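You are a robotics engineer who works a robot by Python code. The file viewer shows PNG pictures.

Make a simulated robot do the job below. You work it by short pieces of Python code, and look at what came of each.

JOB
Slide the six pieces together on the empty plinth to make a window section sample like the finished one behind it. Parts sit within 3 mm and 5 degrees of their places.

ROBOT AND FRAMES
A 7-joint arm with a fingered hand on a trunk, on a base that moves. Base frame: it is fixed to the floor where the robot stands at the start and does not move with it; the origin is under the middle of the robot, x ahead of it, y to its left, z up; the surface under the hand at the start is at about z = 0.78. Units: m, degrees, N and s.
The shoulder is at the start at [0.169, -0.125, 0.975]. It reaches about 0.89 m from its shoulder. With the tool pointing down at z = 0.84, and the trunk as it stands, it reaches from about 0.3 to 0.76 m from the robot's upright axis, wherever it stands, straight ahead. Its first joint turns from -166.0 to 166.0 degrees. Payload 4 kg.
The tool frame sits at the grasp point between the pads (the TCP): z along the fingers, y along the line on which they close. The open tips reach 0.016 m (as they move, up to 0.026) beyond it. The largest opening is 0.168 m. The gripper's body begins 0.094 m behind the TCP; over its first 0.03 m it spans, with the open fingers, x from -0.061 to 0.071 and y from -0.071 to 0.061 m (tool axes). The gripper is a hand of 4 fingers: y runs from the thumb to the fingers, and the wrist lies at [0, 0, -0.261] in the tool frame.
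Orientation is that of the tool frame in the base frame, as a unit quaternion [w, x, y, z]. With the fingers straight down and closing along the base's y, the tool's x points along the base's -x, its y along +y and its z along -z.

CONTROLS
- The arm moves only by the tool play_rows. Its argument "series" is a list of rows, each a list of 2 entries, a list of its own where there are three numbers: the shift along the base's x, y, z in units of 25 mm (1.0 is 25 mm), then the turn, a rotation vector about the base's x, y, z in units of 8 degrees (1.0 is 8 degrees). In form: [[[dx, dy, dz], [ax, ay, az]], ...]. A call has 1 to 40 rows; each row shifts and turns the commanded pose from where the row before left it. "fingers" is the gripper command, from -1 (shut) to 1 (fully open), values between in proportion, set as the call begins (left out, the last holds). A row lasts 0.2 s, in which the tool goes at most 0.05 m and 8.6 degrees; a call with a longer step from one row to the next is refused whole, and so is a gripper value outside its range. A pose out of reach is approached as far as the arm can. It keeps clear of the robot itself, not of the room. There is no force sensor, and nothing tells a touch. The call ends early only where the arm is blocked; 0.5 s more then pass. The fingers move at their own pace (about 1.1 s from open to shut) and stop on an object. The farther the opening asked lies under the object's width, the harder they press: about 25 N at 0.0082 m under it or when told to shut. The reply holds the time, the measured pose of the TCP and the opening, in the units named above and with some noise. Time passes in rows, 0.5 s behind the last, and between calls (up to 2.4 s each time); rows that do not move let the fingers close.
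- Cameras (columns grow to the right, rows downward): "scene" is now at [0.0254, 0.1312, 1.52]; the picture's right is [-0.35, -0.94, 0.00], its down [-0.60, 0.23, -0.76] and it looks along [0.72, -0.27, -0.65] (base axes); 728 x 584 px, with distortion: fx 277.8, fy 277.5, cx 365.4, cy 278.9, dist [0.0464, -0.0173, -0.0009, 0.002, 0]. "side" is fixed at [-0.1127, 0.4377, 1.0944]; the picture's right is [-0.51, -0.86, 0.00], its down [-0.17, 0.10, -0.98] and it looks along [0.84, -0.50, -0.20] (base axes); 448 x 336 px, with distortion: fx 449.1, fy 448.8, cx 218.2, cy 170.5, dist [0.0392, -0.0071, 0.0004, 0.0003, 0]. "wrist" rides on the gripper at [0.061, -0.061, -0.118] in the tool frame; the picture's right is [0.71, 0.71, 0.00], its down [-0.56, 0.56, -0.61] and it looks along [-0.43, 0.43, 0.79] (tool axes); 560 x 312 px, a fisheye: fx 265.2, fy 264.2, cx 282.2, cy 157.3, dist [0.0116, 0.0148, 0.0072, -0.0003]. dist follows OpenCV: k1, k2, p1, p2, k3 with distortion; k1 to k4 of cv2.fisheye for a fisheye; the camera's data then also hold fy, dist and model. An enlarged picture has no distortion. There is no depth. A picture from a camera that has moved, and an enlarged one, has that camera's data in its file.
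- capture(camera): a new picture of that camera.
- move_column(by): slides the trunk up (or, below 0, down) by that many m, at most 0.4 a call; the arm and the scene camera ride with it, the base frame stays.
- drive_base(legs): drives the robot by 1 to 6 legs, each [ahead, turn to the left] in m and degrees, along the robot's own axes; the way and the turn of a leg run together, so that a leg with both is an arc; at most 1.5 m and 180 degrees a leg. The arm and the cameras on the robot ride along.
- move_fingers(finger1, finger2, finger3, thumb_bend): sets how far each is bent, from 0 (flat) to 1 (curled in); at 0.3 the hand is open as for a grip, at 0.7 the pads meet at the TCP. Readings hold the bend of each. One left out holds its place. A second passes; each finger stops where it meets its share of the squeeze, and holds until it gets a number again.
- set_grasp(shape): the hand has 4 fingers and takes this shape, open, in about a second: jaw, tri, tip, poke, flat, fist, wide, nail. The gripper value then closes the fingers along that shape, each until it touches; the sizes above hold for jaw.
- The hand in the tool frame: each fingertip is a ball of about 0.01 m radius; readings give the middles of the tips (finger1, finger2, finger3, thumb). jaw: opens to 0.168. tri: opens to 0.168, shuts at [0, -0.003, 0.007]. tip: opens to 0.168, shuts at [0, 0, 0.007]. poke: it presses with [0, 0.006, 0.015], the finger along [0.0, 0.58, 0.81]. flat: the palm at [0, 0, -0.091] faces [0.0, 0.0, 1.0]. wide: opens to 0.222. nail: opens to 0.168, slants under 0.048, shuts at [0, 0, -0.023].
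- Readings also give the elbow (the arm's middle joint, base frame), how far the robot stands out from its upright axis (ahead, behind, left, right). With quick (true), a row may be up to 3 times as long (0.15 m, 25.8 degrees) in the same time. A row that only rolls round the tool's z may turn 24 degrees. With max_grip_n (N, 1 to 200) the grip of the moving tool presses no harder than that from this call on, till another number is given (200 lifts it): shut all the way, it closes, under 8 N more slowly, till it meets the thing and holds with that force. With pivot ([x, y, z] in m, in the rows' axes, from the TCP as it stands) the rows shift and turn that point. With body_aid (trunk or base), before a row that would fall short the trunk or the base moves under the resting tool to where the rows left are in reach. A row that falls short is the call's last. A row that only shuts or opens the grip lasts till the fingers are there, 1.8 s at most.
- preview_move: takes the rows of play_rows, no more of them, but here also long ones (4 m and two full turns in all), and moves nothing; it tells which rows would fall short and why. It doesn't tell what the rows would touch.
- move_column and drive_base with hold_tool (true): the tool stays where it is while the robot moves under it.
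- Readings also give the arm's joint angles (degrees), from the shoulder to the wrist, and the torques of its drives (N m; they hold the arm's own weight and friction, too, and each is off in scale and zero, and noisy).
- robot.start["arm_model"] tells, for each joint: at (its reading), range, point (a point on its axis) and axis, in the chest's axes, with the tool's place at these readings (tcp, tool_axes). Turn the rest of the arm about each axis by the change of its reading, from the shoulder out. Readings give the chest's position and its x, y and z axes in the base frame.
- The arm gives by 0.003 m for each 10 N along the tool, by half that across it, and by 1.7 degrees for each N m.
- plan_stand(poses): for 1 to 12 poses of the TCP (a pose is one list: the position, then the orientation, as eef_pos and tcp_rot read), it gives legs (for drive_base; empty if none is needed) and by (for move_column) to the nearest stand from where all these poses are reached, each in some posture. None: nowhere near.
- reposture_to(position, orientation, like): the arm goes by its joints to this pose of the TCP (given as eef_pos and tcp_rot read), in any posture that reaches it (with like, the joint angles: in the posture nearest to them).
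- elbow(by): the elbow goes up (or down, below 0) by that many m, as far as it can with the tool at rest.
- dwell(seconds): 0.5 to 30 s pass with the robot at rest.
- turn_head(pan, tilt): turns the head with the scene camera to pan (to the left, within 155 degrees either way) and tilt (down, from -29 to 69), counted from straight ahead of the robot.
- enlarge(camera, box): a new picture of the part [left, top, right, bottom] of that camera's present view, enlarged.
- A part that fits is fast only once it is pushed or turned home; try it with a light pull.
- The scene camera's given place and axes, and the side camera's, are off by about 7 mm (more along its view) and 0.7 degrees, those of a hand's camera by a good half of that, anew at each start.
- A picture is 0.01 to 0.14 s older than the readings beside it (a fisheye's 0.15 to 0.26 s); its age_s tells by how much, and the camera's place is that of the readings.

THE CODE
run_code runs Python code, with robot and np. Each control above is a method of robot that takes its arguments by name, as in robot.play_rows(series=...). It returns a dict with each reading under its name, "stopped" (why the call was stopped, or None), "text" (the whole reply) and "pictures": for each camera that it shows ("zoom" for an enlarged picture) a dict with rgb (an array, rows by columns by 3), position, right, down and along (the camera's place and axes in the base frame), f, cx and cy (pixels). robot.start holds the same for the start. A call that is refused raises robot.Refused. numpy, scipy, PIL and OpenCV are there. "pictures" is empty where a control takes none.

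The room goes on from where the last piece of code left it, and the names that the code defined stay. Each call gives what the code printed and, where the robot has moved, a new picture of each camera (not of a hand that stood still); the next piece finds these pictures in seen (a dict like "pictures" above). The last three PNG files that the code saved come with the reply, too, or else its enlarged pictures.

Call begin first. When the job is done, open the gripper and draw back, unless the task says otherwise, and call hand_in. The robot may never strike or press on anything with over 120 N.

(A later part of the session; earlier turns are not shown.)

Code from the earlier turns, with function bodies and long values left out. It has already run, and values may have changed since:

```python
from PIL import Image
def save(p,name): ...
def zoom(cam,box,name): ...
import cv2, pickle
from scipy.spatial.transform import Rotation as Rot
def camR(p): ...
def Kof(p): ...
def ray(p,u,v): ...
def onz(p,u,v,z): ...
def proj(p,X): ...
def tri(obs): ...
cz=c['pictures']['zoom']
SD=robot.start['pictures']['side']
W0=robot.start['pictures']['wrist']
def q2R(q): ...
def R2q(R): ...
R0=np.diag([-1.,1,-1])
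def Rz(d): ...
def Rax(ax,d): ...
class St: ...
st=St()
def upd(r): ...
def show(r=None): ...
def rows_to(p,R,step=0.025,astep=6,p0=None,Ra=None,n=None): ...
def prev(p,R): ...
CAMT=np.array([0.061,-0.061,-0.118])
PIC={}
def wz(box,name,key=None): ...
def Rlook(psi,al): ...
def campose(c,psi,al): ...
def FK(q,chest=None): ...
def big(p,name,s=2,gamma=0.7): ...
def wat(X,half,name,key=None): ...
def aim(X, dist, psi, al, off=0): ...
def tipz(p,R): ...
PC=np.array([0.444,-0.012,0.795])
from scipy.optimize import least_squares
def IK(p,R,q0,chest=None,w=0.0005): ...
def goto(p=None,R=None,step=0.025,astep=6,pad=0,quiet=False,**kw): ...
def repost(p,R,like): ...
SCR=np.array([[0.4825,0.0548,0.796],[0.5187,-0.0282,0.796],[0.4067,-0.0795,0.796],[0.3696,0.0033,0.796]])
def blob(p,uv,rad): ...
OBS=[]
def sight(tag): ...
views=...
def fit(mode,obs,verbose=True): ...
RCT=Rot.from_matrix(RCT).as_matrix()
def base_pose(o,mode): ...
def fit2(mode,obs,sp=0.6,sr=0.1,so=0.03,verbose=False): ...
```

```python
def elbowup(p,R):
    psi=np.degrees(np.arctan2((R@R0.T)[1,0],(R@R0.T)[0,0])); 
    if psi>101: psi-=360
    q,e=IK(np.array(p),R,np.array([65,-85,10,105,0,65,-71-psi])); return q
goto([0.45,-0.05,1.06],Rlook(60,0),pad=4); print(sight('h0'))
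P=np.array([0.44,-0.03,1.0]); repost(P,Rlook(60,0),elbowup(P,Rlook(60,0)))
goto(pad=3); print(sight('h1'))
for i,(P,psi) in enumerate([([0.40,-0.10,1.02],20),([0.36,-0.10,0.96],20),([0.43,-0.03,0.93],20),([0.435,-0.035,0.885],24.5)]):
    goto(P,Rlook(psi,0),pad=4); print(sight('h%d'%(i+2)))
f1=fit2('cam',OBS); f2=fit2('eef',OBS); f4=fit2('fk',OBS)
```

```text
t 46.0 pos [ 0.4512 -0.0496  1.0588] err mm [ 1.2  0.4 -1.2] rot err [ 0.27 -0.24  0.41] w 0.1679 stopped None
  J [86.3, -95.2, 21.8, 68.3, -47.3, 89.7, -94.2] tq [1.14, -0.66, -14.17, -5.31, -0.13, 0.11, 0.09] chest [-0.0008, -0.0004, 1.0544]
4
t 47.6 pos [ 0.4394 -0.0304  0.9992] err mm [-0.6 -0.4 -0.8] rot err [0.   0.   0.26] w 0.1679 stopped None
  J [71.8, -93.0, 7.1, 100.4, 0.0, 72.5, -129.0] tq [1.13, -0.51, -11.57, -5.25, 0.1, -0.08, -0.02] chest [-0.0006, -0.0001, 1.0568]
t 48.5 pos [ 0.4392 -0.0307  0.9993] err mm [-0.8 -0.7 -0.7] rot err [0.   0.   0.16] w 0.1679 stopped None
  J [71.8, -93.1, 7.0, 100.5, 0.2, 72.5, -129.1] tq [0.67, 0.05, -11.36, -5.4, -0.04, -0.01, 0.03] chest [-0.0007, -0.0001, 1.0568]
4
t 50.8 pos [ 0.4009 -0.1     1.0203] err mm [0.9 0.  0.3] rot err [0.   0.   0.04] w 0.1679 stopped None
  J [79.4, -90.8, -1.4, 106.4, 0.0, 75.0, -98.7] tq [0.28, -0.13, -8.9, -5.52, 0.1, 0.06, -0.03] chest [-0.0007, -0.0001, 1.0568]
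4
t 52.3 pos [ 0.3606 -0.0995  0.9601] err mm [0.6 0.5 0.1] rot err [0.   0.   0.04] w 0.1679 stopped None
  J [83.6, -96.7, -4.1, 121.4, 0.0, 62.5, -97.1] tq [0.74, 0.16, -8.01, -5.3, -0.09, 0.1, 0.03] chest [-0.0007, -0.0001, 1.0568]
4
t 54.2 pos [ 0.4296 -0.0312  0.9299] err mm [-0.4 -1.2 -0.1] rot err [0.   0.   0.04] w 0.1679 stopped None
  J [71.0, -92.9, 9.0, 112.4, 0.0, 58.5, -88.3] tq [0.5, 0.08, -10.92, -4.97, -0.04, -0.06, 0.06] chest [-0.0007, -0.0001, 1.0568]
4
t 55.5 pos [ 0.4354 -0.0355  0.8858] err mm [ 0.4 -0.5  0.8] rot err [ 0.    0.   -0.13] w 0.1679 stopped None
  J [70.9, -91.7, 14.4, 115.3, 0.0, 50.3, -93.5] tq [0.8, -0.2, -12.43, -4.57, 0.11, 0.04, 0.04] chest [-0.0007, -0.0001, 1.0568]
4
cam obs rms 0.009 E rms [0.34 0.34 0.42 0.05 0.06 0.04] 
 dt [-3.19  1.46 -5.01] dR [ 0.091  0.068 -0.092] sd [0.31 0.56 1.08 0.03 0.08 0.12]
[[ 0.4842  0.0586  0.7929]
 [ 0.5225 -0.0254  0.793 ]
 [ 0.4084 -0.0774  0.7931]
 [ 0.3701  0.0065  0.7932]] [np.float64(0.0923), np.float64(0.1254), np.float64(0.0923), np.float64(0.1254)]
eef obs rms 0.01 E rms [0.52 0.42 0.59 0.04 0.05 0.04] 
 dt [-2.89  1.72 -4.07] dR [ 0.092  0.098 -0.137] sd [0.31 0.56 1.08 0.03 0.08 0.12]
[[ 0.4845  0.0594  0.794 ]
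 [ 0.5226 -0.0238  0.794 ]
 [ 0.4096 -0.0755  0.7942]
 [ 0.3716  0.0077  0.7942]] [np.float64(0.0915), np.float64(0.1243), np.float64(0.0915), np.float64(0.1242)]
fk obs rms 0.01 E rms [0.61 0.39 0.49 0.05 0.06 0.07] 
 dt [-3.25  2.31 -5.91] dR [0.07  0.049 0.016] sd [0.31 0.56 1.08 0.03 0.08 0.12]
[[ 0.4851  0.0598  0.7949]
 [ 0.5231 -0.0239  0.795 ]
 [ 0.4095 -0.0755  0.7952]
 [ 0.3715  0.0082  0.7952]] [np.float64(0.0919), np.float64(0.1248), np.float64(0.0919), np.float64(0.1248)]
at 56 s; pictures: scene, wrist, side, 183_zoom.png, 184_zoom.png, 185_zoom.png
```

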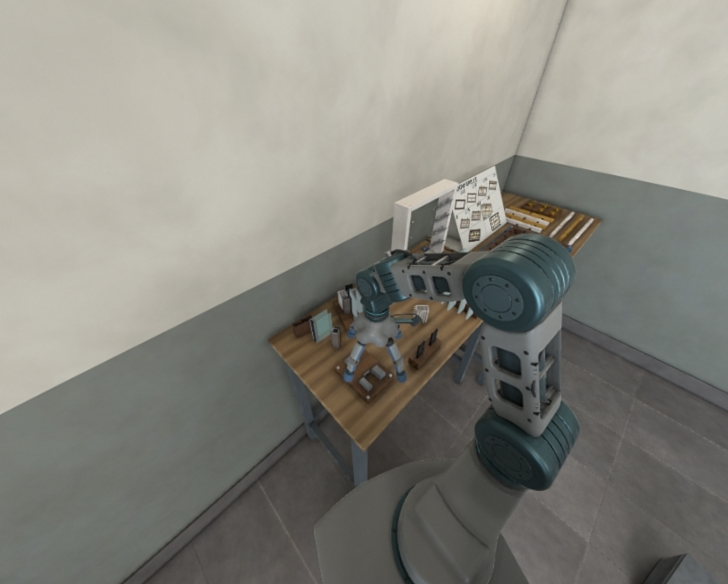

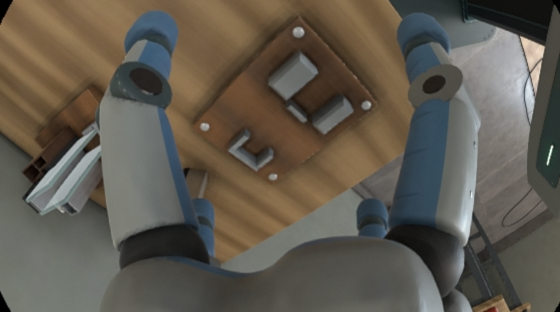

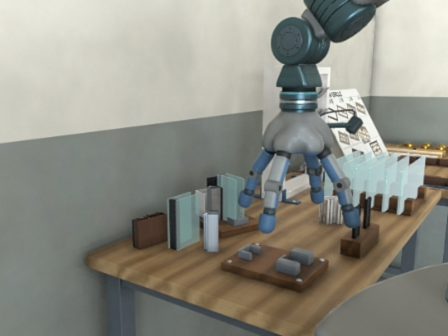

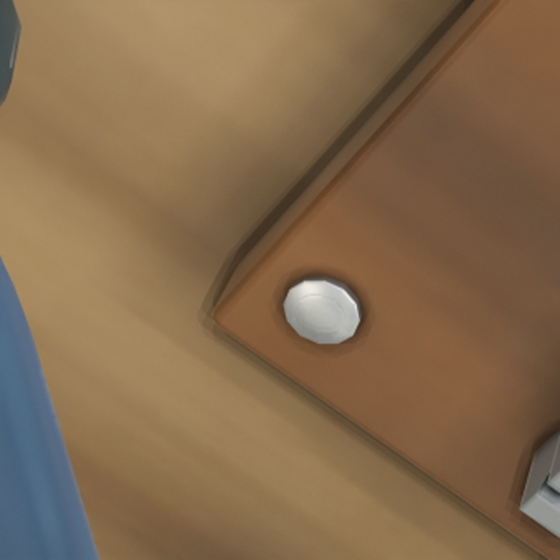

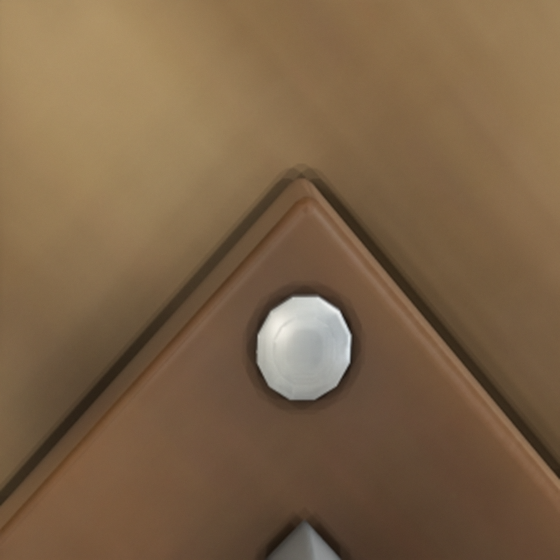

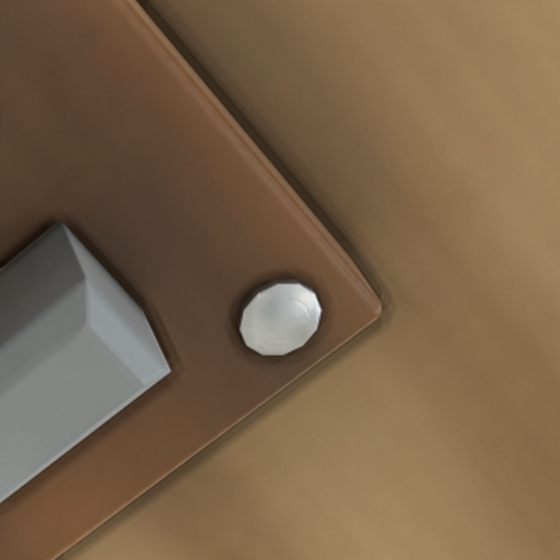

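```python
DT=np.array([-3.12,1.52,-4.6])/1000; DR=Rot.from_rotvec(np.radians([0.091,0.075,-0.10])).as_matrix()
Xs=f1[1]; O=Xs.mean(0); O[2]=0.7933
d=(Xs[0]-Xs[3]+Xs[1]-Xs[2]); TH=np.degrees(np.arctan2(d[1],d[0])); print(O,TH)
RP=Rz(TH); U=RP[:,0]; V=RP[:,1]
SCR=np.array([O+RP@np.array(a)/1000 for a in [(62.5,46,0),(62.5,-46,0),(-62.5,-46,0),(-62.5,46,0)]])
O0=np.array([O[0],O[1],0.78])
def W2P(X): return (np.array(X)-O0)@RP*1000      # plinth coordinates, mm, z over the nominal table
def P2W(x): return O0+np.array(x,float)@RP.T/1000
RCTt=RCT@DR; CAMTt=CAMT+RCT@DT
def setpose(p,c,R):
    q=dict(p); q['position']=c; q['right'],q['down'],q['along']=R.T; return q
def cal(p):
    Rc=camR(p); Rc=Rot.from_matrix(Rc).as_matrix(); return setpose(p,np.array(p['position'])+Rc@DT,Rc@DR)
def locate(verbose=True,sr=0.07):
    n0=len(OBS); n=sight('tmp'); ob=OBS[n0:]; del OBS[n0:]
    cp=cal(robot.capture(camera='wrist')['pictures']['wrist']); c0=cp['position']; Rc0=camR(cp)
    def res(x):
        c=c0+x[:3]/1000; Rc=Rot.from_rotvec(np.radians(x[3:])).as_matrix()@Rc0; out=[]
        for o in ob:
            Y=Rc.T@(SCR[o['j']]-c); out+=list((Y[:2]/Y[2]-o['xy'])*Y[2]*1000/0.03)
        return np.r_[out,x[:3]/0.5,x[3:]/sr]
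    s=least_squares(res,np.zeros(6)); x=s.x
    c=c0+x[:3]/1000; Rc=Rot.from_rotvec(np.radians(x[3:])).as_matrix()@Rc0
    Rt=Rc@RCTt.T; t=c-Rt@CAMTt
    st.cam=(c,Rc); st.true=(t,Rt); st.camt=st.r['t']
    if verbose: print('n',n,'tcpP',W2P(t).round(2),'true-cmd',((t-st.p)@RP*1000).round(2),'rot',(np.degrees(Rot.from_matrix(Rt@st.R.T).as_rotvec())@RP).round(2),'corr',x.round(2),'res',np.abs(s.fun[:2*n]).max().round(1) if n else None)
    return t,Rt
locate()
for d in [(0,0,0),(.5,0,0),(.5,0,0),(-.5,0,0),(0,.5,0),(0,.5,0),(0,-1,0),(0,0,5),(0,0,5),(0,0,-5),(0,0,-5),(3,0,0),(-3,0,0)]:
    goto(st.p+RP@np.array(d)/1000,pad=2,quiet=True); print(d,end=' '); locate()
Image.fromarray(np.zeros((8,8,3),np.uint8)).save('n.png')
```

```text
[ 0.4463 -0.0094  0.7933] 24.53038238960749
n 4 tcpP [-22.35 -19.84 105.86] true-cmd [-1.46 -1.25  0.86] rot [ 0.04 -0.07 -0.22] corr [ 0.07  0.02 -0.96 -0.08 -0.05 -0.01] res 1.4
(0, 0, 0) n 4 tcpP [-22.51 -19.77 106.12] true-cmd [-1.62 -1.19  1.12] rot [ 0.   -0.08 -0.23] corr [-0.16  0.1  -0.76 -0.11 -0.07 -0.01] res 1.0
(0.5, 0, 0) n 4 tcpP [-22.51 -19.8  106.07] true-cmd [-2.12 -1.22  1.07] rot [ 0.02 -0.08 -0.23] corr [-0.14  0.03 -0.83 -0.09 -0.07 -0.02] res 1.0
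(0.5, 0, 0) n 4 tcpP [-21.04 -19.84 105.97] true-cmd [-1.15 -1.26  0.97] rot [ 0.03 -0.04 -0.23] corr [-0.61  0.63 -0.3  -0.02 -0.07  0.04] res 1.3
(-0.5, 0, 0) n 4 tcpP [-22.44 -19.83 106.  ] true-cmd [-2.05 -1.24  1.  ] rot [ 0.01 -0.08 -0.23] corr [-1.45  0.36 -0.09 -0.02 -0.1   0.04] res 1.6
(0, 0.5, 0) n 4 tcpP [-21.66 -19.79 105.81] true-cmd [-1.27 -1.71  0.81] rot [ 0.01 -0.07 -0.23] corr [-0.15 -0.38 -0.67  0.04 -0.06 -0.06] res 2.0
(0, 0.5, 0) n 4 tcpP [-22.34 -19.02 105.84] true-cmd [-1.95 -1.43  0.84] rot [-0.03 -0.06 -0.23] corr [-0.41 -0.28 -0.79 -0.01 -0.08  0.05] res 1.3
(0, -1, 0) n 4 tcpP [-21.75 -19.88 105.63] true-cmd [-1.36 -1.3   0.63] rot [ 0.02 -0.11 -0.24] corr [ 0.61  0.54  0.09 -0.   -0.06  0.  ] res 1.6
(0, 0, 5) n 4 tcpP [-22.05 -19.81 110.27] true-cmd [-1.66 -1.22  0.27] rot [ 0.01 -0.06 -0.24] corr [-0.7  -0.53 -1.3  -0.08 -0.04  0.13] res 1.3
(0, 0, 5) n 4 tcpP [-22.58 -19.21 115.48] true-cmd [-2.19 -0.63  0.48] rot [ 0.01 -0.18 -0.24] corr [ 0.04 -0.52 -0.12 -0.08 -0.14 -0.01] res 1.5
(0, 0, -5) n 4 tcpP [-21.84 -19.87 110.11] true-cmd [-1.45 -1.29  0.11] rot [ 0.05  0.01 -0.22] corr [-0.39 -0.52 -1.93 -0.07  0.04  0.07] res 1.3
(0, 0, -5) n 4 tcpP [-21.55 -19.84 105.77] true-cmd [-1.16 -1.25  0.77] rot [-0.04 -0.06 -0.23] corr [-0.78 -0.77  0.15 -0.02 -0.14  0.03] res 1.7
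(3, 0, 0) n 4 tcpP [-18.86 -19.73 105.19] true-cmd [-1.47 -1.15  0.19] rot [ 0.03 -0.07 -0.21] corr [ 0.31 -0.3  -0.61 -0.16 -0.11  0.03] res 1.3
(-3, 0, 0) n 4 tcpP [-21.87 -19.87 105.18] true-cmd [-1.48 -1.29  0.18] rot [-0.   -0.13 -0.26] corr [ 0.41 -0.06  0.24 -0.01 -0.08  0.  ] res 1.4
at 65 s; pictures: scene, wrist, side, n.png
```

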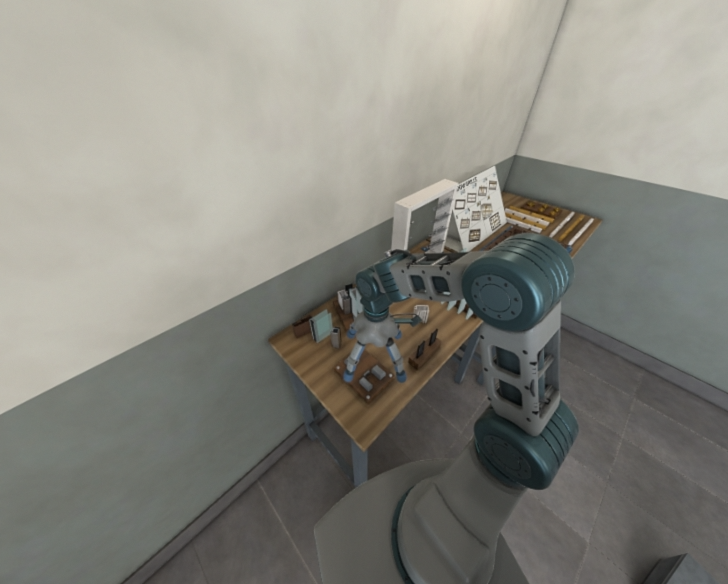

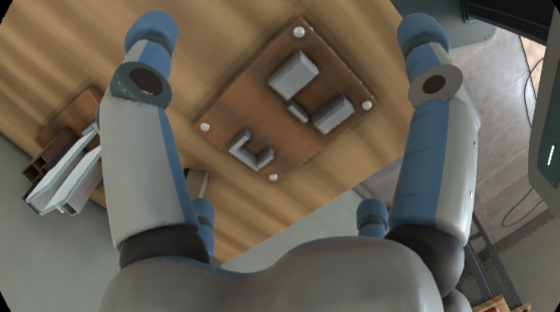

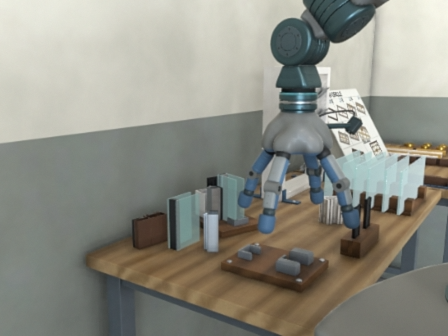

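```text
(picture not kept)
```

```python
def wat(X,half,name,key=None,loc=False):
    cp=cal(robot.capture(camera='wrist')['pictures']['wrist'])
    if loc:
        if getattr(st,'camt',None)!=st.r['t']: locate()
        cp=setpose(cp,*st.cam)
    u,v=proj(cp,X)[0]
    l=min(max(0,u-half),560-2*half); t=min(max(0,v-half),312-2*half)
    p=robot.enlarge(camera='wrist',box=[int(round(a)) for a in [l,t,l+2*half,t+2*half]])['pictures']['zoom']
    p=setpose(p,cp['position'],camR(cp)); PIC[key or name]=p
    if name: big(p,name,s=1.6,gamma=0.75)
    return p
def over(X,psi,ztcp,offn=17):
    R=Rlook(psi,0); cdir=R@np.array([0.7071,-0.7071,0]); h=ztcp+0.118-X[2]
    c=np.array([X[0],X[1],ztcp+0.118])+cdir*h*np.tan(np.radians(offn))
    return c-R@CAMT,R
print('glass rack',[onz(cz,u,v,0.78) for u,v in [(603,90),(622,105),(643,128),(705,168)]], onz(SD,328,205,0.78))
XW=np.array([0.575,-0.277,0.83])
goto([0.47,-0.08,0.97],Rlook(20,0),quiet=True)
for i,(psi,on) in enumerate([(20,16),(-70,18),(-160,25)]):
    p,R=over(XW,psi,0.96,on); goto(p,R,pad=3,astep=8); wat(XW-[0,0,0.015],36,'wh%d'%i)
```

```text
glass rack [array([ 0.676 , -0.3842,  0.78  ]), array([ 0.6507, -0.3905,  0.78  ]), array([ 0.6161, -0.3925,  0.78  ]), array([ 0.5513, -0.4178,  0.78  ])] [ 0.6867 -0.364   0.78  ]
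t 68.7 pos [ 0.5829 -0.2627  0.9595] err mm [ 1.4953  0.565  -0.5   ] rot err [-0.02  0.11  0.04] w 0.1679 stopped None
  J [63.8, -49.8, 34.1, 69.6, 0.6, 76.3, -124.7] tq [1.21, -0.5, -17.59, -5.26, 0.11, -0.09, -0.03] chest [-0.0007, -0.0001, 1.0567]
t 71.9 pos [ 0.5803 -0.2781  0.9611] err mm [0.1452 1.3037 1.1   ] rot err [ 0.16  0.03 -0.05] w 0.1679 stopped None
  J [57.9, -40.1, 31.6, 73.2, -0.3, 75.2, -37.4] tq [1.19, 0.59, -16.64, -5.55, 0.04, 0.02, -0.01] chest [0.0001, 0.0002, 1.0549]
t 75.0 pos [ 0.588  -0.249   0.9605] err mm [0.5851 1.3762 0.5   ] rot err [-0.02  0.11  0.15] w 0.1679 stopped None
  J [47.6, -30.8, 26.9, 80.4, 0.5, 72.8, 52.7] tq [1.06, -0.26, -15.97, -5.48, -0.02, 0.07, -0.02] chest [-0.0001, 0.0008, 1.0548]
at 75 s; pictures: scene, wrist, side, wh0.png, wh1.png, wh2.png
```

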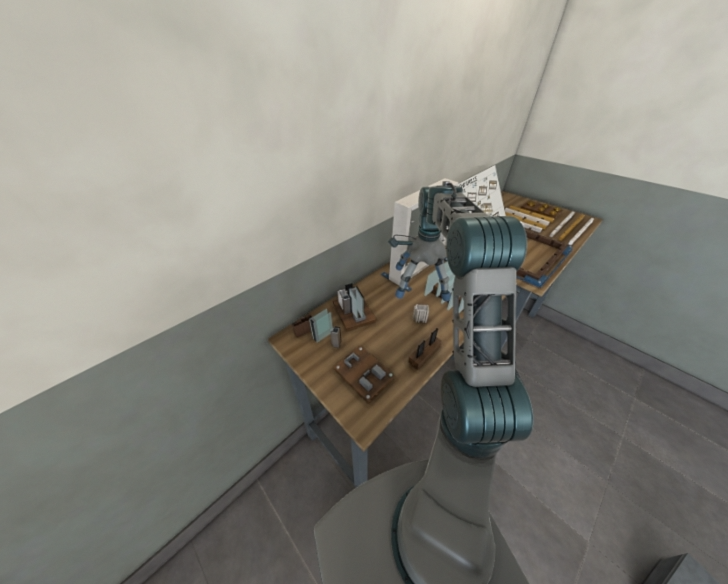

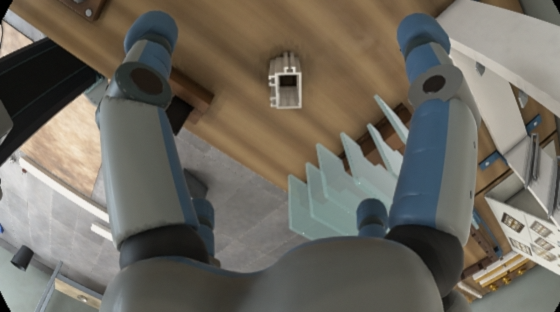

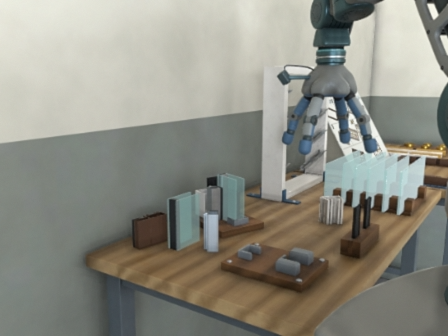

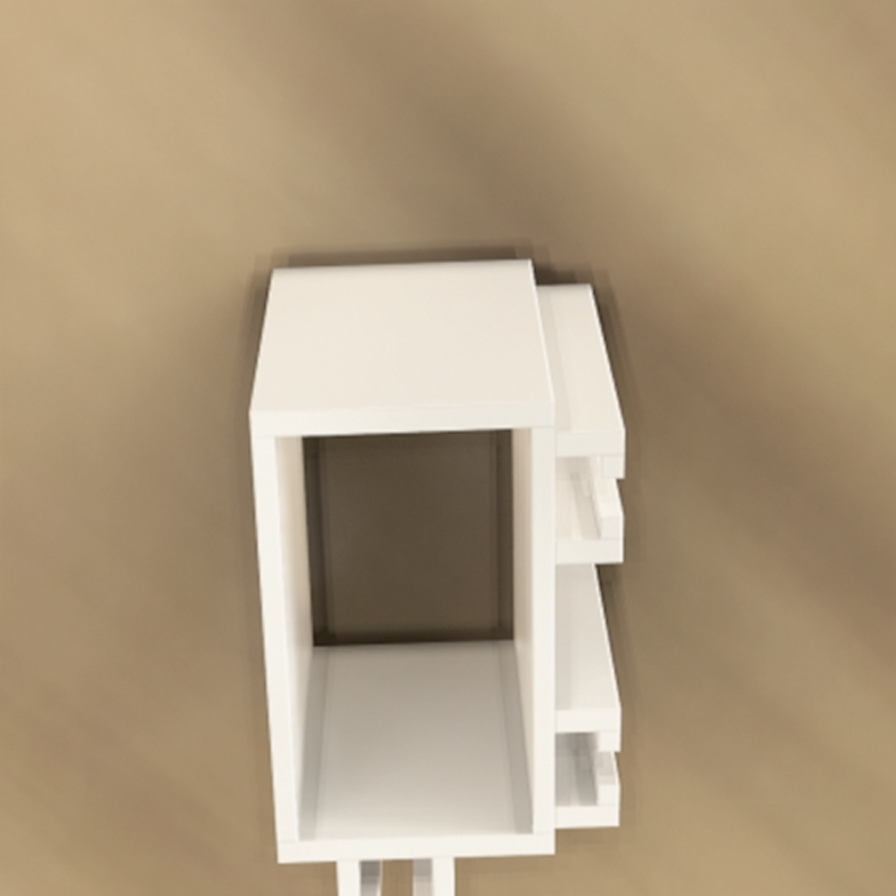

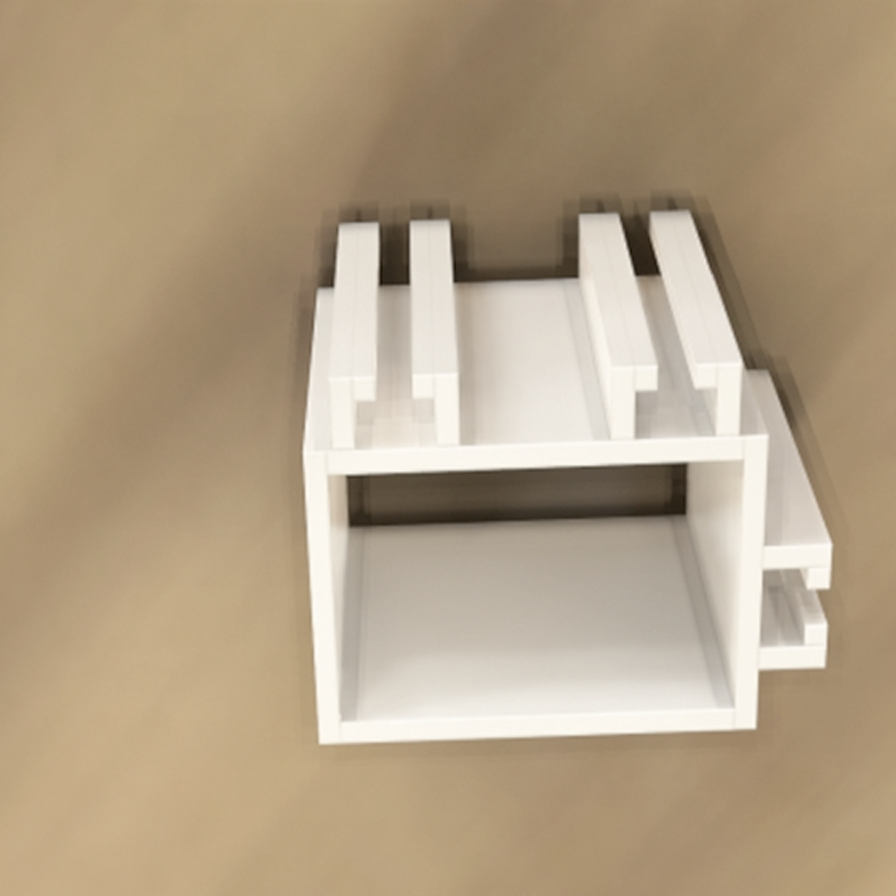

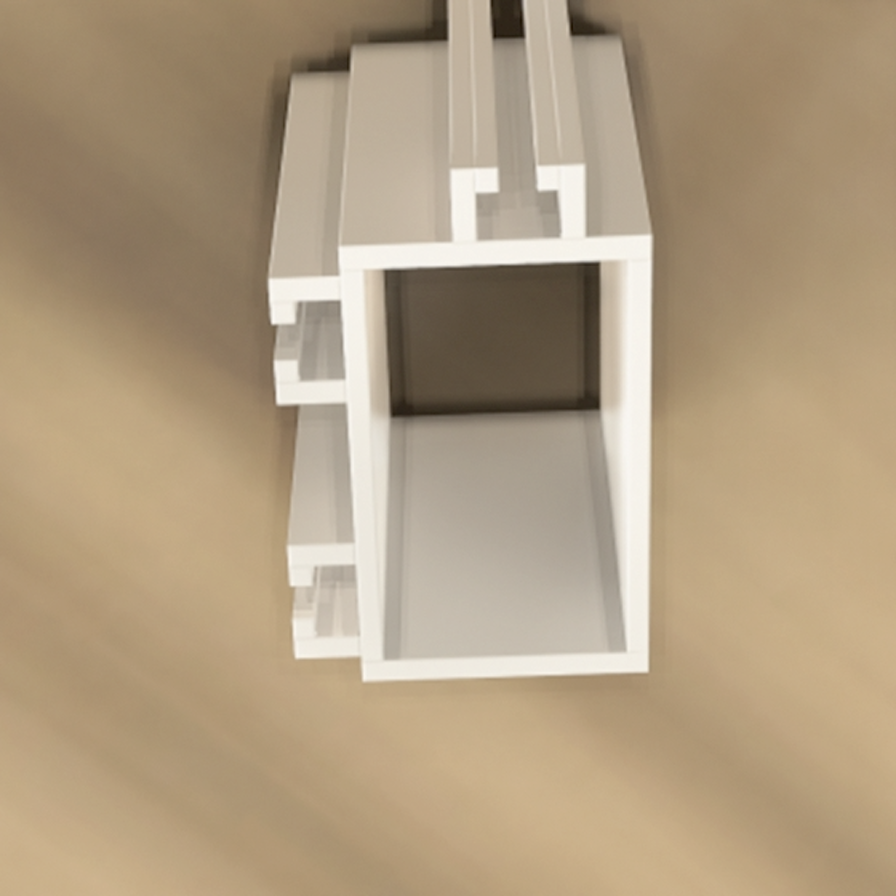

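```python
def B(k,u,v,s=1.6): return (PIC[k],(u+0.5)/s-0.5,(v+0.5)/s-0.5)
def T(*a):
    X,e=tri([B(*x) for x in a]); return W2P(X).round(2),(np.array(e)*1000).round(2)
def Z(k,u,v,z,s=1.6): return W2P(onz(*B(k,u,v,s),0.78+z/1000))
A_=T(('wh0',249,411),('wh1',319,744),('wh2',648,672)); B_=T(('wh0',554,405),('wh1',304,451),('wh2',363,681)); C_=T(('wh0',555,853),('wh1',767,434),('wh2',339,247)); D_=T(('wh0',279,863),('wh1',756,728),('wh2',652,235))
for a in (A_,B_,C_,D_): print(a)
print('bottom B',T(('wh0',531,259),('wh1',317,288)))
zt=np.mean([a[0][2] for a in (A_,B_,C_,D_)])
def local(k,z,o,e,pts):
    o=Z(k,*o,z)[:2]; e=Z(k,*e,z)[:2]-o; L=np.linalg.norm(e); e/=L; n=np.array([-e[1],e[0]])
    print(k,'origin',o.round(2),'len',L.round(2),'ang',np.degrees(np.arctan2(e[1],e[0])).round(2))
    for q in pts:
        d=Z(k,*q,z)[:2]-o; print('  ',q,(d@e).round(2),(d@n).round(2))
local('wh1',zt,(304,451),(767,434),[(319,744),(756,728),(329,474),(744,459),(330,378),(353,377),(374,376),(375,399),(412,375),(413,397),(435,374),(457,373),(611,366),(634,366),(657,365),(657,389),(695,364),(718,363),(742,362),(832,543),(831,566),(830,587),(806,588),(827,623),(826,645),(825,666)])
local('wh2',zt,(363,681),(339,247),[(652,235),(648,672),(451,169),(474,168),(497,167),(498,190),(537,165),(561,164),(585,163),(268,279),(270,302),(271,324),(295,323),(274,361),(276,383),(277,405)])
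```

```text
(array([   8.89, -317.05,   54.93]), array([0.58, 0.39, 0.53]))
(array([  -8.54, -297.88,   55.35]), array([0.59, 0.44, 0.61]))
(array([  20.51, -271.02,   55.11]), array([0.62, 0.5 , 0.53]))
(array([  38.14, -289.93,   55.06]), array([0.61, 0.51, 0.52]))
bottom B (array([  -9.21, -297.86,    2.92]), array([0.07, 0.07]))
wh1 origin [  -8.88 -298.16] len 39.52 ang 42.66
   (319, 744) -0.11 -25.91
   (756, 728) 39.65 -25.83
   (329, 474) 2.04 -1.99
   (744, 459) 37.64 -2.0
   (330, 378) 2.53 5.88
   (353, 377) 4.47 5.89
   (374, 376) 6.24 5.9
   (375, 399) 6.25 4.05
   (412, 375) 9.44 5.87
   (413, 397) 9.46 4.09
   (435, 374) 11.38 5.88
   (457, 373) 13.23 5.9
   (611, 366) 26.17 6.0
   (634, 366) 28.11 5.93
   (657, 365) 30.04 5.94
   (657, 389) 30.07 4.01
   (695, 364) 33.22 5.91
   (718, 363) 35.15 5.92
   (742, 362) 37.16 5.93
   (832, 543) 45.59 -9.41
   (831, 566) 45.61 -11.4
   (830, 587) 45.63 -13.24
   (806, 588) 43.52 -13.26
   (827, 623) 45.55 -16.43
   (826, 645) 45.57 -18.41
   (825, 666) 45.59 -20.31
wh2 origin [  -8.11 -298.27] len 39.77 ang 42.9
   (652, 235) 39.81 -25.84
   (648, 672) -0.05 -25.82
   (451, 169) 45.83 -9.46
   (474, 168) 45.84 -11.33
   (497, 167) 45.85 -13.2
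   (498, 190) 43.99 -13.24
   (537, 165) 45.9 -16.45
   (561, 164) 45.9 -18.4
   (585, 163) 45.91 -20.35
   (268, 279) 37.3 6.05
   (270, 302) 35.35 6.02
   (271, 324) 33.46 6.06
   (295, 323) 33.47 4.04
   (274, 361) 30.24 6.03
   (276, 383) 28.31 5.99
   (277, 405) 26.36 6.04
at 75 s; pictures: none, as the robot has not moved
```

```python
XS=np.array([0.42,-0.205,0.86])
for i,(psi,on) in enumerate([(-155,20),(-65,20),(25,22)]):
    p,R=over(XS,psi,0.96,on); goto(p,R,pad=3,astep=8); wat(XS-[0,0,0.015],62,'st%d'%i)
```

```text
t 77.1 pos [ 0.4167 -0.211   0.9597] err mm [-0.9324  0.5048 -0.3   ] rot err [-0.11 -0.02 -0.18] w 0.1679 stopped None
  J [60.8, -47.5, -5.1, 122.1, 0.1, 62.9, 51.8] tq [0.22, 0.54, -7.63, -5.37, -0.16, 0.13, 0.05] chest [-0.0003, 0.0008, 1.0551]
t 80.2 pos [ 0.4247 -0.2077  0.96  ] err mm [-1.8048 -0.3324  0.    ] rot err [0.16 0.04 0.16] w 0.1679 stopped None
  J [66.7, -56.3, -0.5, 117.2, -0.3, 63.5, -35.3] tq [0.31, 0.07, -9.42, -5.06, 0.05, 0.06, 0.09] chest [-0.0002, 0.0007, 1.0551]
t 83.3 pos [ 0.4184 -0.2059  0.9602] err mm [-0.981   0.8007  0.2   ] rot err [ 0.11  0.02 -0.04] w 0.1679 stopped None
  J [75.1, -66.6, 2.3, 113.7, -0.5, 64.0, -123.0] tq [0.51, 0.09, -9.97, -5.15, 0.05, 0.0, 0.08] chest [-0.0003, 0.0007, 1.0544]
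at 83 s; pictures: scene, wrist, side, st0.png, st1.png, st2.png
```

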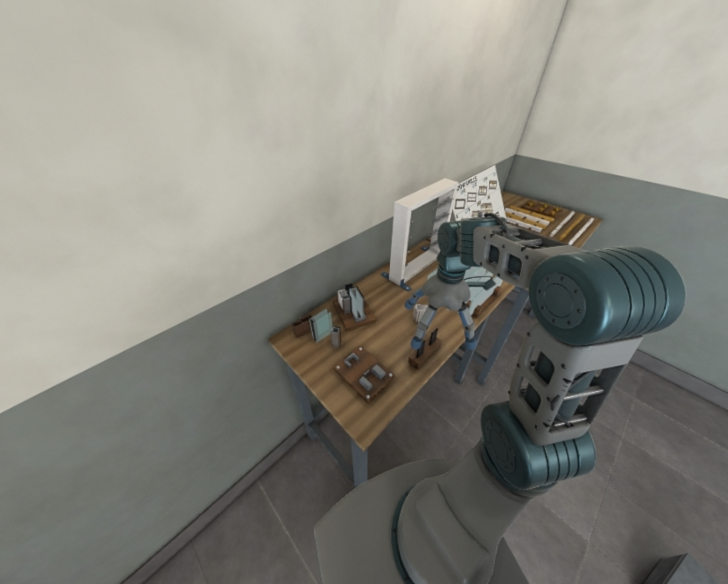

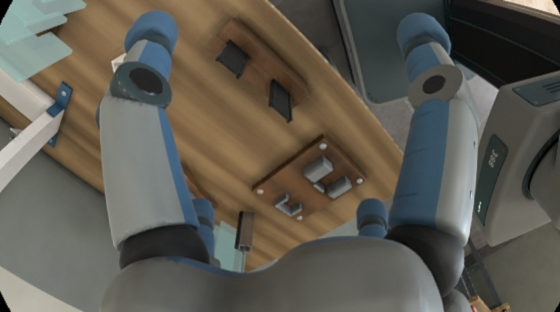

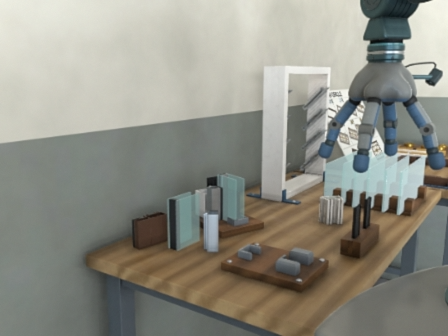

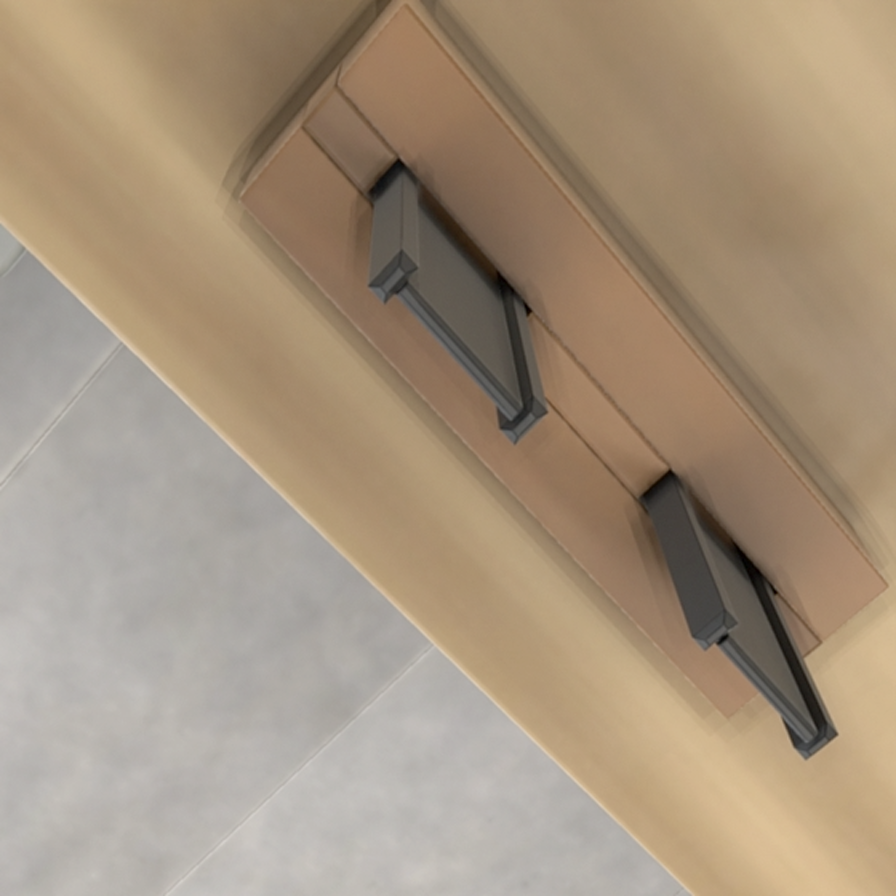

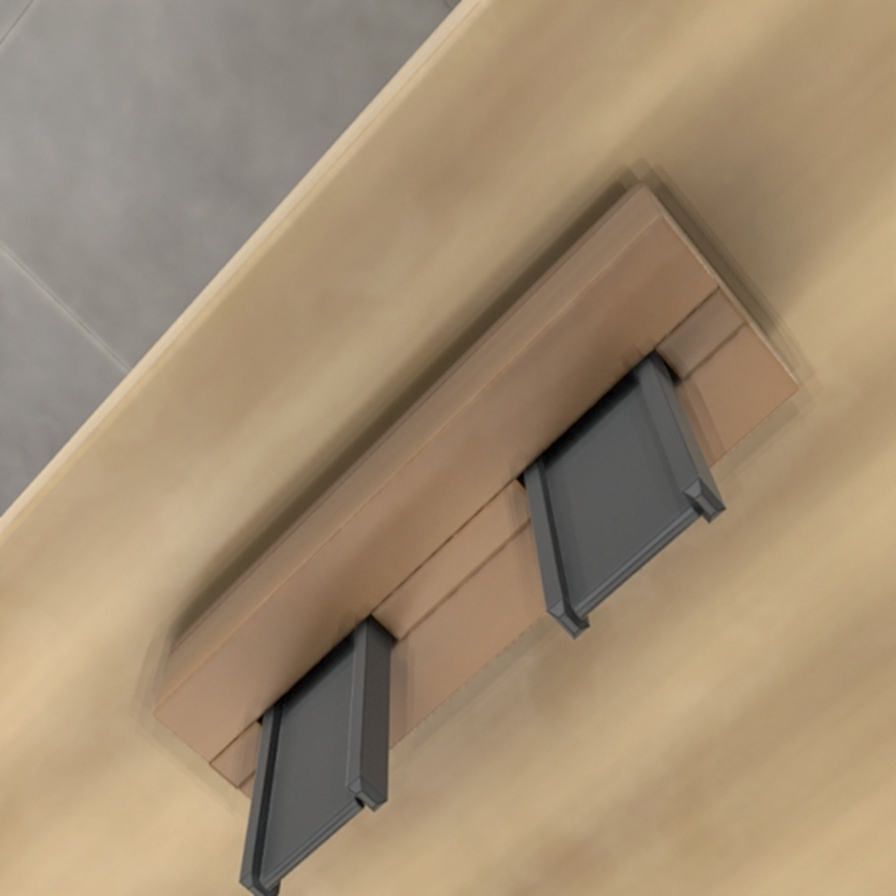

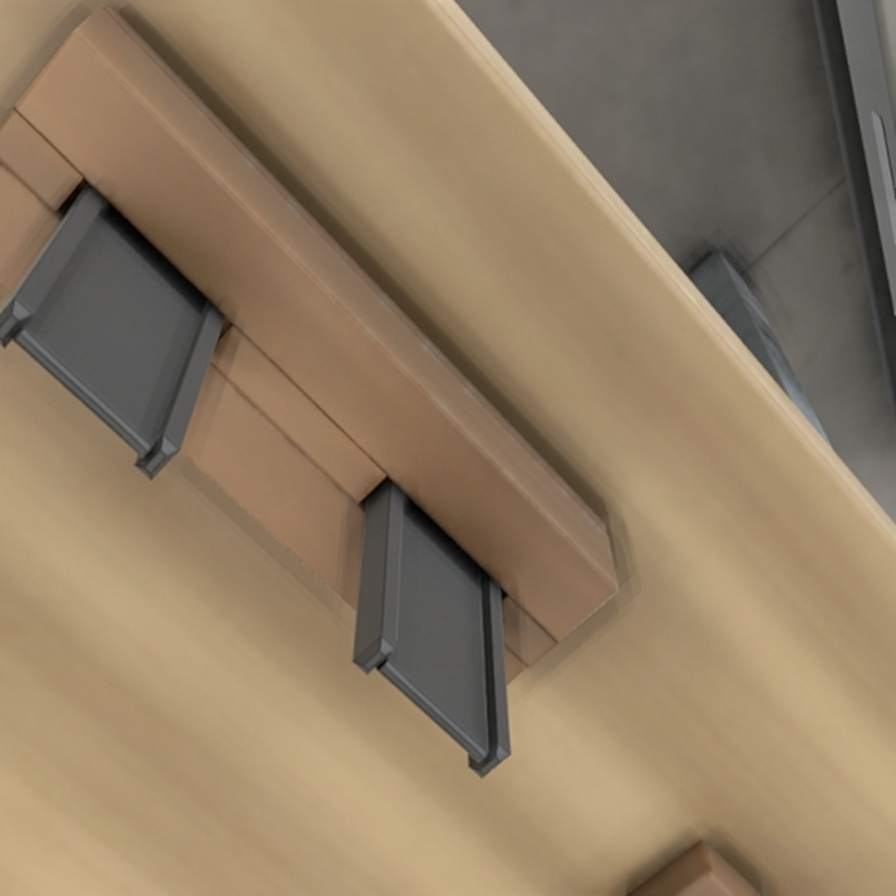

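```python
s1a=T(('st0',392,279),('st1',704,501),('st2',488,762)); s1b=T(('st0',522,422),('st1',568,620),('st2',373,657))
s2a=T(('st0',714,631),('st1',367,796),('st2',157,461)); s2b=T(('st0',815,743),('st1',261,888),('st2',12,324))
for a in (s1a,s1b,s2a,s2b): print(a)
print('holder top',T(('st0',400,158),('st1',679,378)), T(('st1',656,350),('st2',505,596)))
local('st0',s1a[0][2]-2,(392,279),(522,422),[(368,288),(403,252),(416,268),(384,303),(500,428),(535,396),(547,411),(514,444),(398,296),(410,284)])
XB=np.array([0.57,0.034,0.85])
goto([0.48,-0.05,0.97],quiet=True)
for i,(psi,on) in enumerate([(25,20),(-65,20)]):
    p,R=over(XB,psi,0.96,on); print(max((p+R@np.array(t))@U for t in st.r['fingertips'])); goto(p,R,pad=3,astep=8); wat(XB-[0,0,0.02],42,'bd%d'%i)
```

```text
(array([ -86.22, -138.53,   85.62]), array([0.48, 0.4 , 0.55]))
(array([ -86.31, -162.39,   85.8 ]), array([0.44, 0.31, 0.43]))
(array([ -86.35, -202.02,   86.16]), array([0.23, 0.2 , 0.18]))
(array([ -86.54, -225.74,   85.96]), array([0.23, 0.49, 0.31]))
holder top (array([ -82.91, -135.53,   28.08]), array([0.14, 0.14])) (array([ -88.59, -135.41,   27.12]), array([0.01, 0.01]))
st0 origin [ -87.   -138.73] len 24.03 ang -90.11
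   (368, 288) -1.37 -2.86
   (403, 252) -1.21 3.12
   (416, 268) 1.2 3.0
   (384, 303) 1.25 -2.66
   (500, 428) 22.58 -2.56
   (535, 396) 22.8 3.38
   (547, 411) 25.29 3.25
   (514, 444) 25.37 -2.63
   (398, 296) 1.9 -0.84
   (410, 284) 1.97 1.19
0.6275666051066549
t 87.1 pos [0.5718 0.0381 0.9606] err mm [0.6773 1.0154 0.6   ] rot err [ 0.22  0.05 -0.04] w 0.1679 stopped None
  J [42.2, -62.9, 22.6, 86.8, -0.7, 70.6, -93.5] tq [1.21, -0.54, -15.37, -5.1, 0.08, -0.06, -0.02] chest [-0.0001, 0.0009, 1.0545]
0.6278054677073324
t 90.2 pos [0.5724 0.035  0.9603] err mm [-0.6846  2.1227  0.3   ] rot err [-0.16 -0.04  0.07] w 0.1679 stopped None
  J [38.7, -58.6, 20.7, 90.0, 0.5, 69.2, -5.7] tq [0.94, 0.02, -14.21, -5.31, -0.14, 0.11, -0.04] chest [-0.0001, -0.0, 1.0569]
at 90 s; pictures: scene, wrist, side, bd0.png, bd1.png
```

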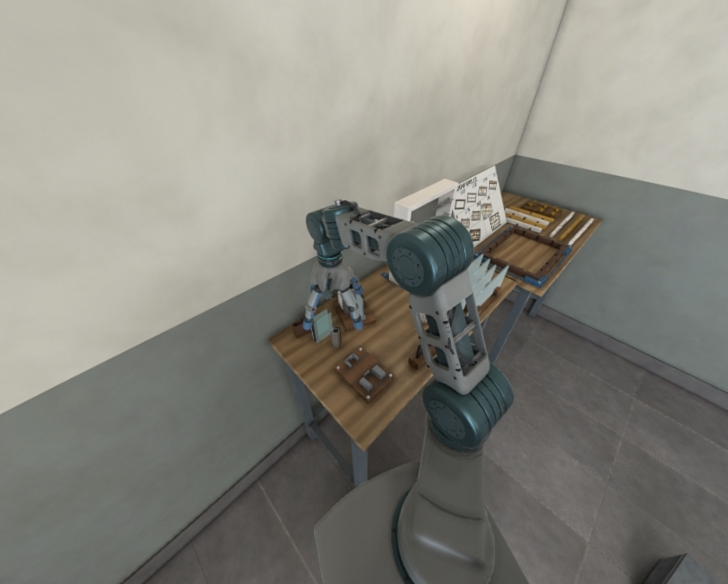

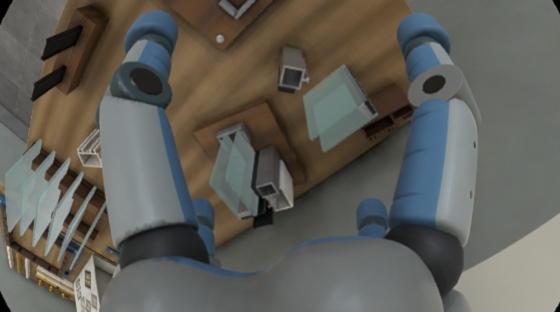

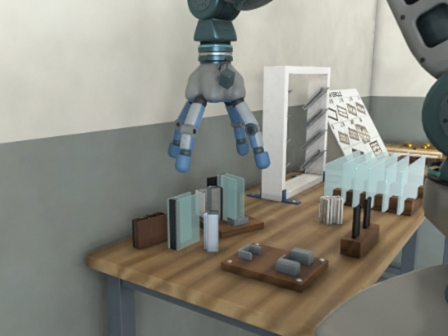

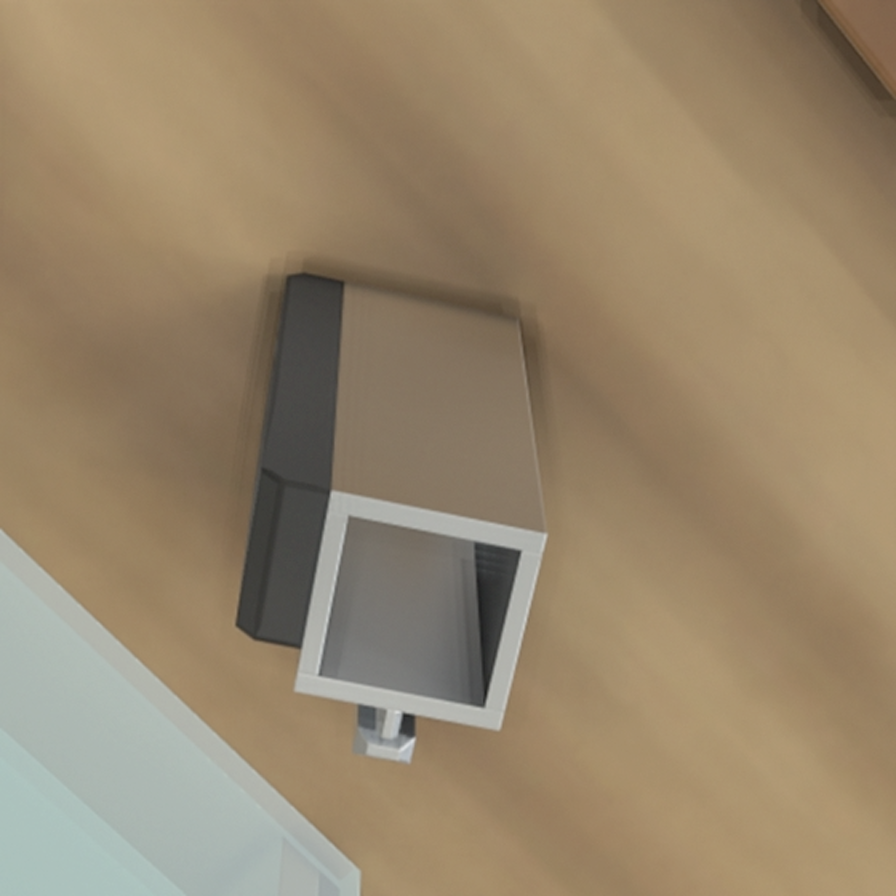

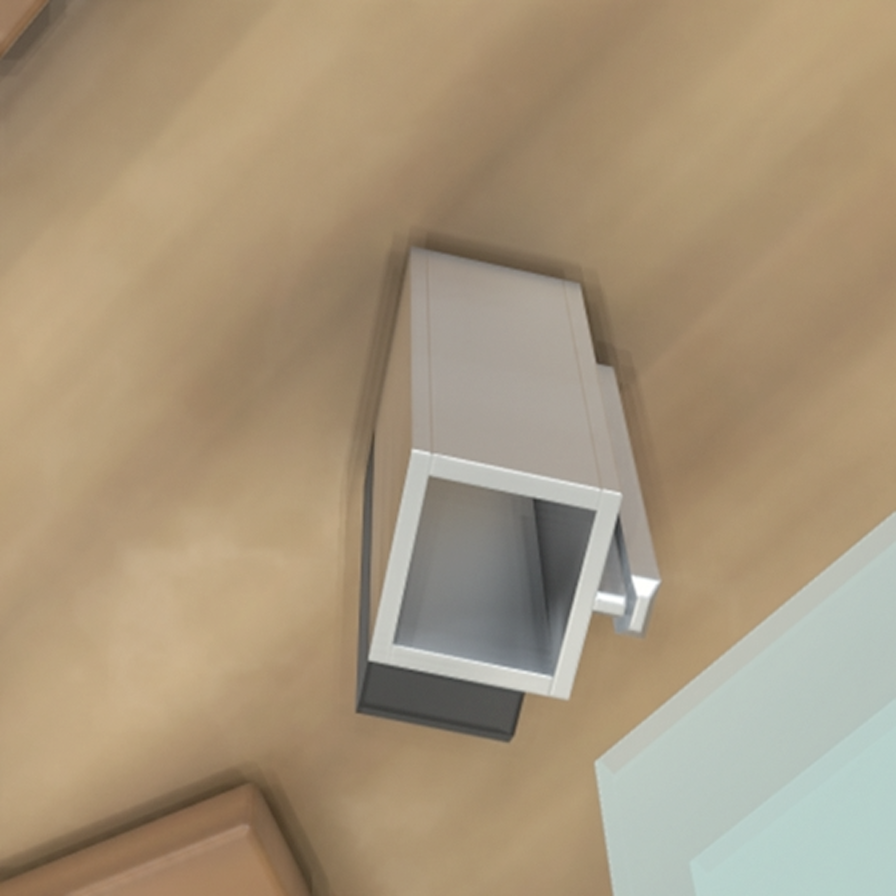

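```python
ba=T(('bd0',331,491),('bd1',368,660)); bb=T(('bd0',546,533),('bd1',413,449)); bc=T(('bd0',499,729),('bd1',621,493)); bd=T(('bd0',295,691),('bd1',568,699))
for a in (ba,bb,bc,bd): print(a)
print('bottom',T(('bd0',520,318),('bd1',412,247)))
zb=np.mean([a[0][2] for a in (ba,bb,bc,bd)])
local('bd0',zb,(546,533),(499,729),[(331,491),(295,691),(282,482),(255,638),(365,744),(402,750),(384,710),(400,713)])
local('bd0',zb-2,(546,533),(499,729),[(262,467),(236,625),(353,754),(410,762)])
local('bd1',zb,(413,449),(621,493),[(368,660),(568,699),(640,587),(650,589),(631,627),(642,629)])
Wn=cal(seen['wrist']); W0c=cal(W0)
def wallpts(p,cols,r0,r1):
    g=p['rgb'].astype(float).mean(2); out=[]
    for c_ in cols:
        d=np.diff(cv2.GaussianBlur(g,(0,0),1)[r0:r1,c_]); i=np.argmax(d); out.append((c_,r0+i+0.5))
    return out
pa=wallpts(Wn,[490,510,530,550],150,270); pb=wallpts(W0c,[10,30,50,70,90],200,280); print(pa,pb)
for p,pts in ((Wn,pa),(W0c,pb)):
    for u,v in pts:
        d=ray(p,u,v); print((p['position']@U).round(4),p['position'][2].round(4),'slope',(d[2]/(d@U)).round(4))
print('table back edge',[ (onz(Wn,u,v,0.78)@U).round(4) for u,v in [(300,192),(350,163),(400,133)]])
```

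```text
(array([133.02, -24.2 ,  74.18]), array([0.58, 0.58]))
(array([121.58,  -7.04,  73.65]), array([0.54, 0.54]))
(array([138.09,   4.07,  73.84]), array([0.61, 0.61]))
(array([149.62, -12.96,  74.08]), array([0.56, 0.56]))
bottom (array([121.53,  -6.93,   3.19]), array([0.44, 0.44]))
bd0 origin [122.07  -7.07] len 20.05 ang 33.95
   (331, 491) 0.13 -20.6
   (295, 691) 20.16 -20.53
   (282, 482) 0.21 -25.22
   (255, 638) 15.6 -25.26
   (365, 744) 24.25 -12.74
   (402, 750) 24.15 -9.0
   (384, 710) 20.36 -11.58
   (400, 713) 20.35 -9.97
bd0 origin [122.49  -6.48] len 20.23 ang 33.95
   (262, 467) -0.8 -27.51
   (236, 625) 14.8 -27.5
   (353, 754) 25.76 -13.84
   (410, 762) 25.47 -8.03
bd1 origin [120.96  -6.98] len 19.84 ang 33.92
   (368, 660) -0.07 -20.77
   (568, 699) 19.98 -20.67
   (640, 587) 23.94 -8.32
   (650, 589) 24.93 -8.31
   (631, 627) 24.14 -12.31
   (642, 629) 25.23 -12.29
[(490, np.float64(256.5)), (510, np.float64(244.5)), (530, np.float64(232.5)), (550, np.float64(219.5))] [(10, np.float64(256.5)), (30, np.float64(206.5)), (50, np.float64(214.5)), (70, np.float64(223.5)), (90, np.float64(230.5))]
0.469 1.083 slope -0.3371
0.469 1.083 slope -0.3378
0.469 1.083 slope -0.3359
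0.469 1.083 slope -0.3347
0.2838 1.2174 slope -0.2626
0.2838 1.2174 slope -0.5012
0.2838 1.2174 slope -0.5043
0.2838 1.2174 slope -0.501
0.2838 1.2174 slope -0.5044
table back edge [np.float64(0.7096), np.float64(0.717), np.float64(0.7244)]
at 90 s; pictures: none, as the robot has not moved
```

```python
XBR=P2W([238,30,55]); XG=P2W([190,-8,85])
def wallgap(p,R): return 0.716-max((p+R@np.array(t))@U for t in st.r['fingertips'])-0.013
for i,(psi,P) in enumerate([(-20.5,[208,20,170]),(-110.5,[205,-10,170])]):
    p=P2W(P); R=Rlook(psi,0)
    pm=P2W([170,P[1],175]); goto(pm,quiet=True); goto(pm,R,astep=8,quiet=True)
    print('gap',wallgap(p,R)); goto(p,R,pad=3)
    wat(XBR-[0,0,0.01],52,'br%d'%i); wat(XG-[0,0,0.03],62,'gl%d'%i)
big(PIC['br0'],'br0',1.6,0.75); big(PIC['br1'],'br1',1.6,0.75); big(PIC['gl0'],'gl0',1.6,0.75)
```

```text
gap 0.027248859779615345
t 94.1 pos [0.6277 0.0958 0.9501] err mm [0.4875 0.6697 0.1   ] rot err [ 0.    0.   -0.01] w 0.1679 stopped None
  J [28.6, -51.0, 32.7, 73.8, -0.2, 73.5, -46.7] tq [1.28, -0.49, -17.58, -5.17, 0.11, -0.01, -0.02] chest [-0.0, -0.0, 1.0569]
gap 0.030318452249452857
t 98.9 pos [0.638  0.0663 0.9506] err mm [ 1.0615 -0.2925  0.6   ] rot err [0.   0.   0.14] w 0.1679 stopped None
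  J [26.3, -44.6, 31.2, 76.1, 0.3, 72.6, 38.2] tq [1.33, -0.66, -17.38, -5.22, 0.08, -0.03, -0.01] chest [-0.0001, -0.0002, 1.0563]
at 99 s; pictures: scene, wrist, side, br0.png, br1.png, gl0.png
```

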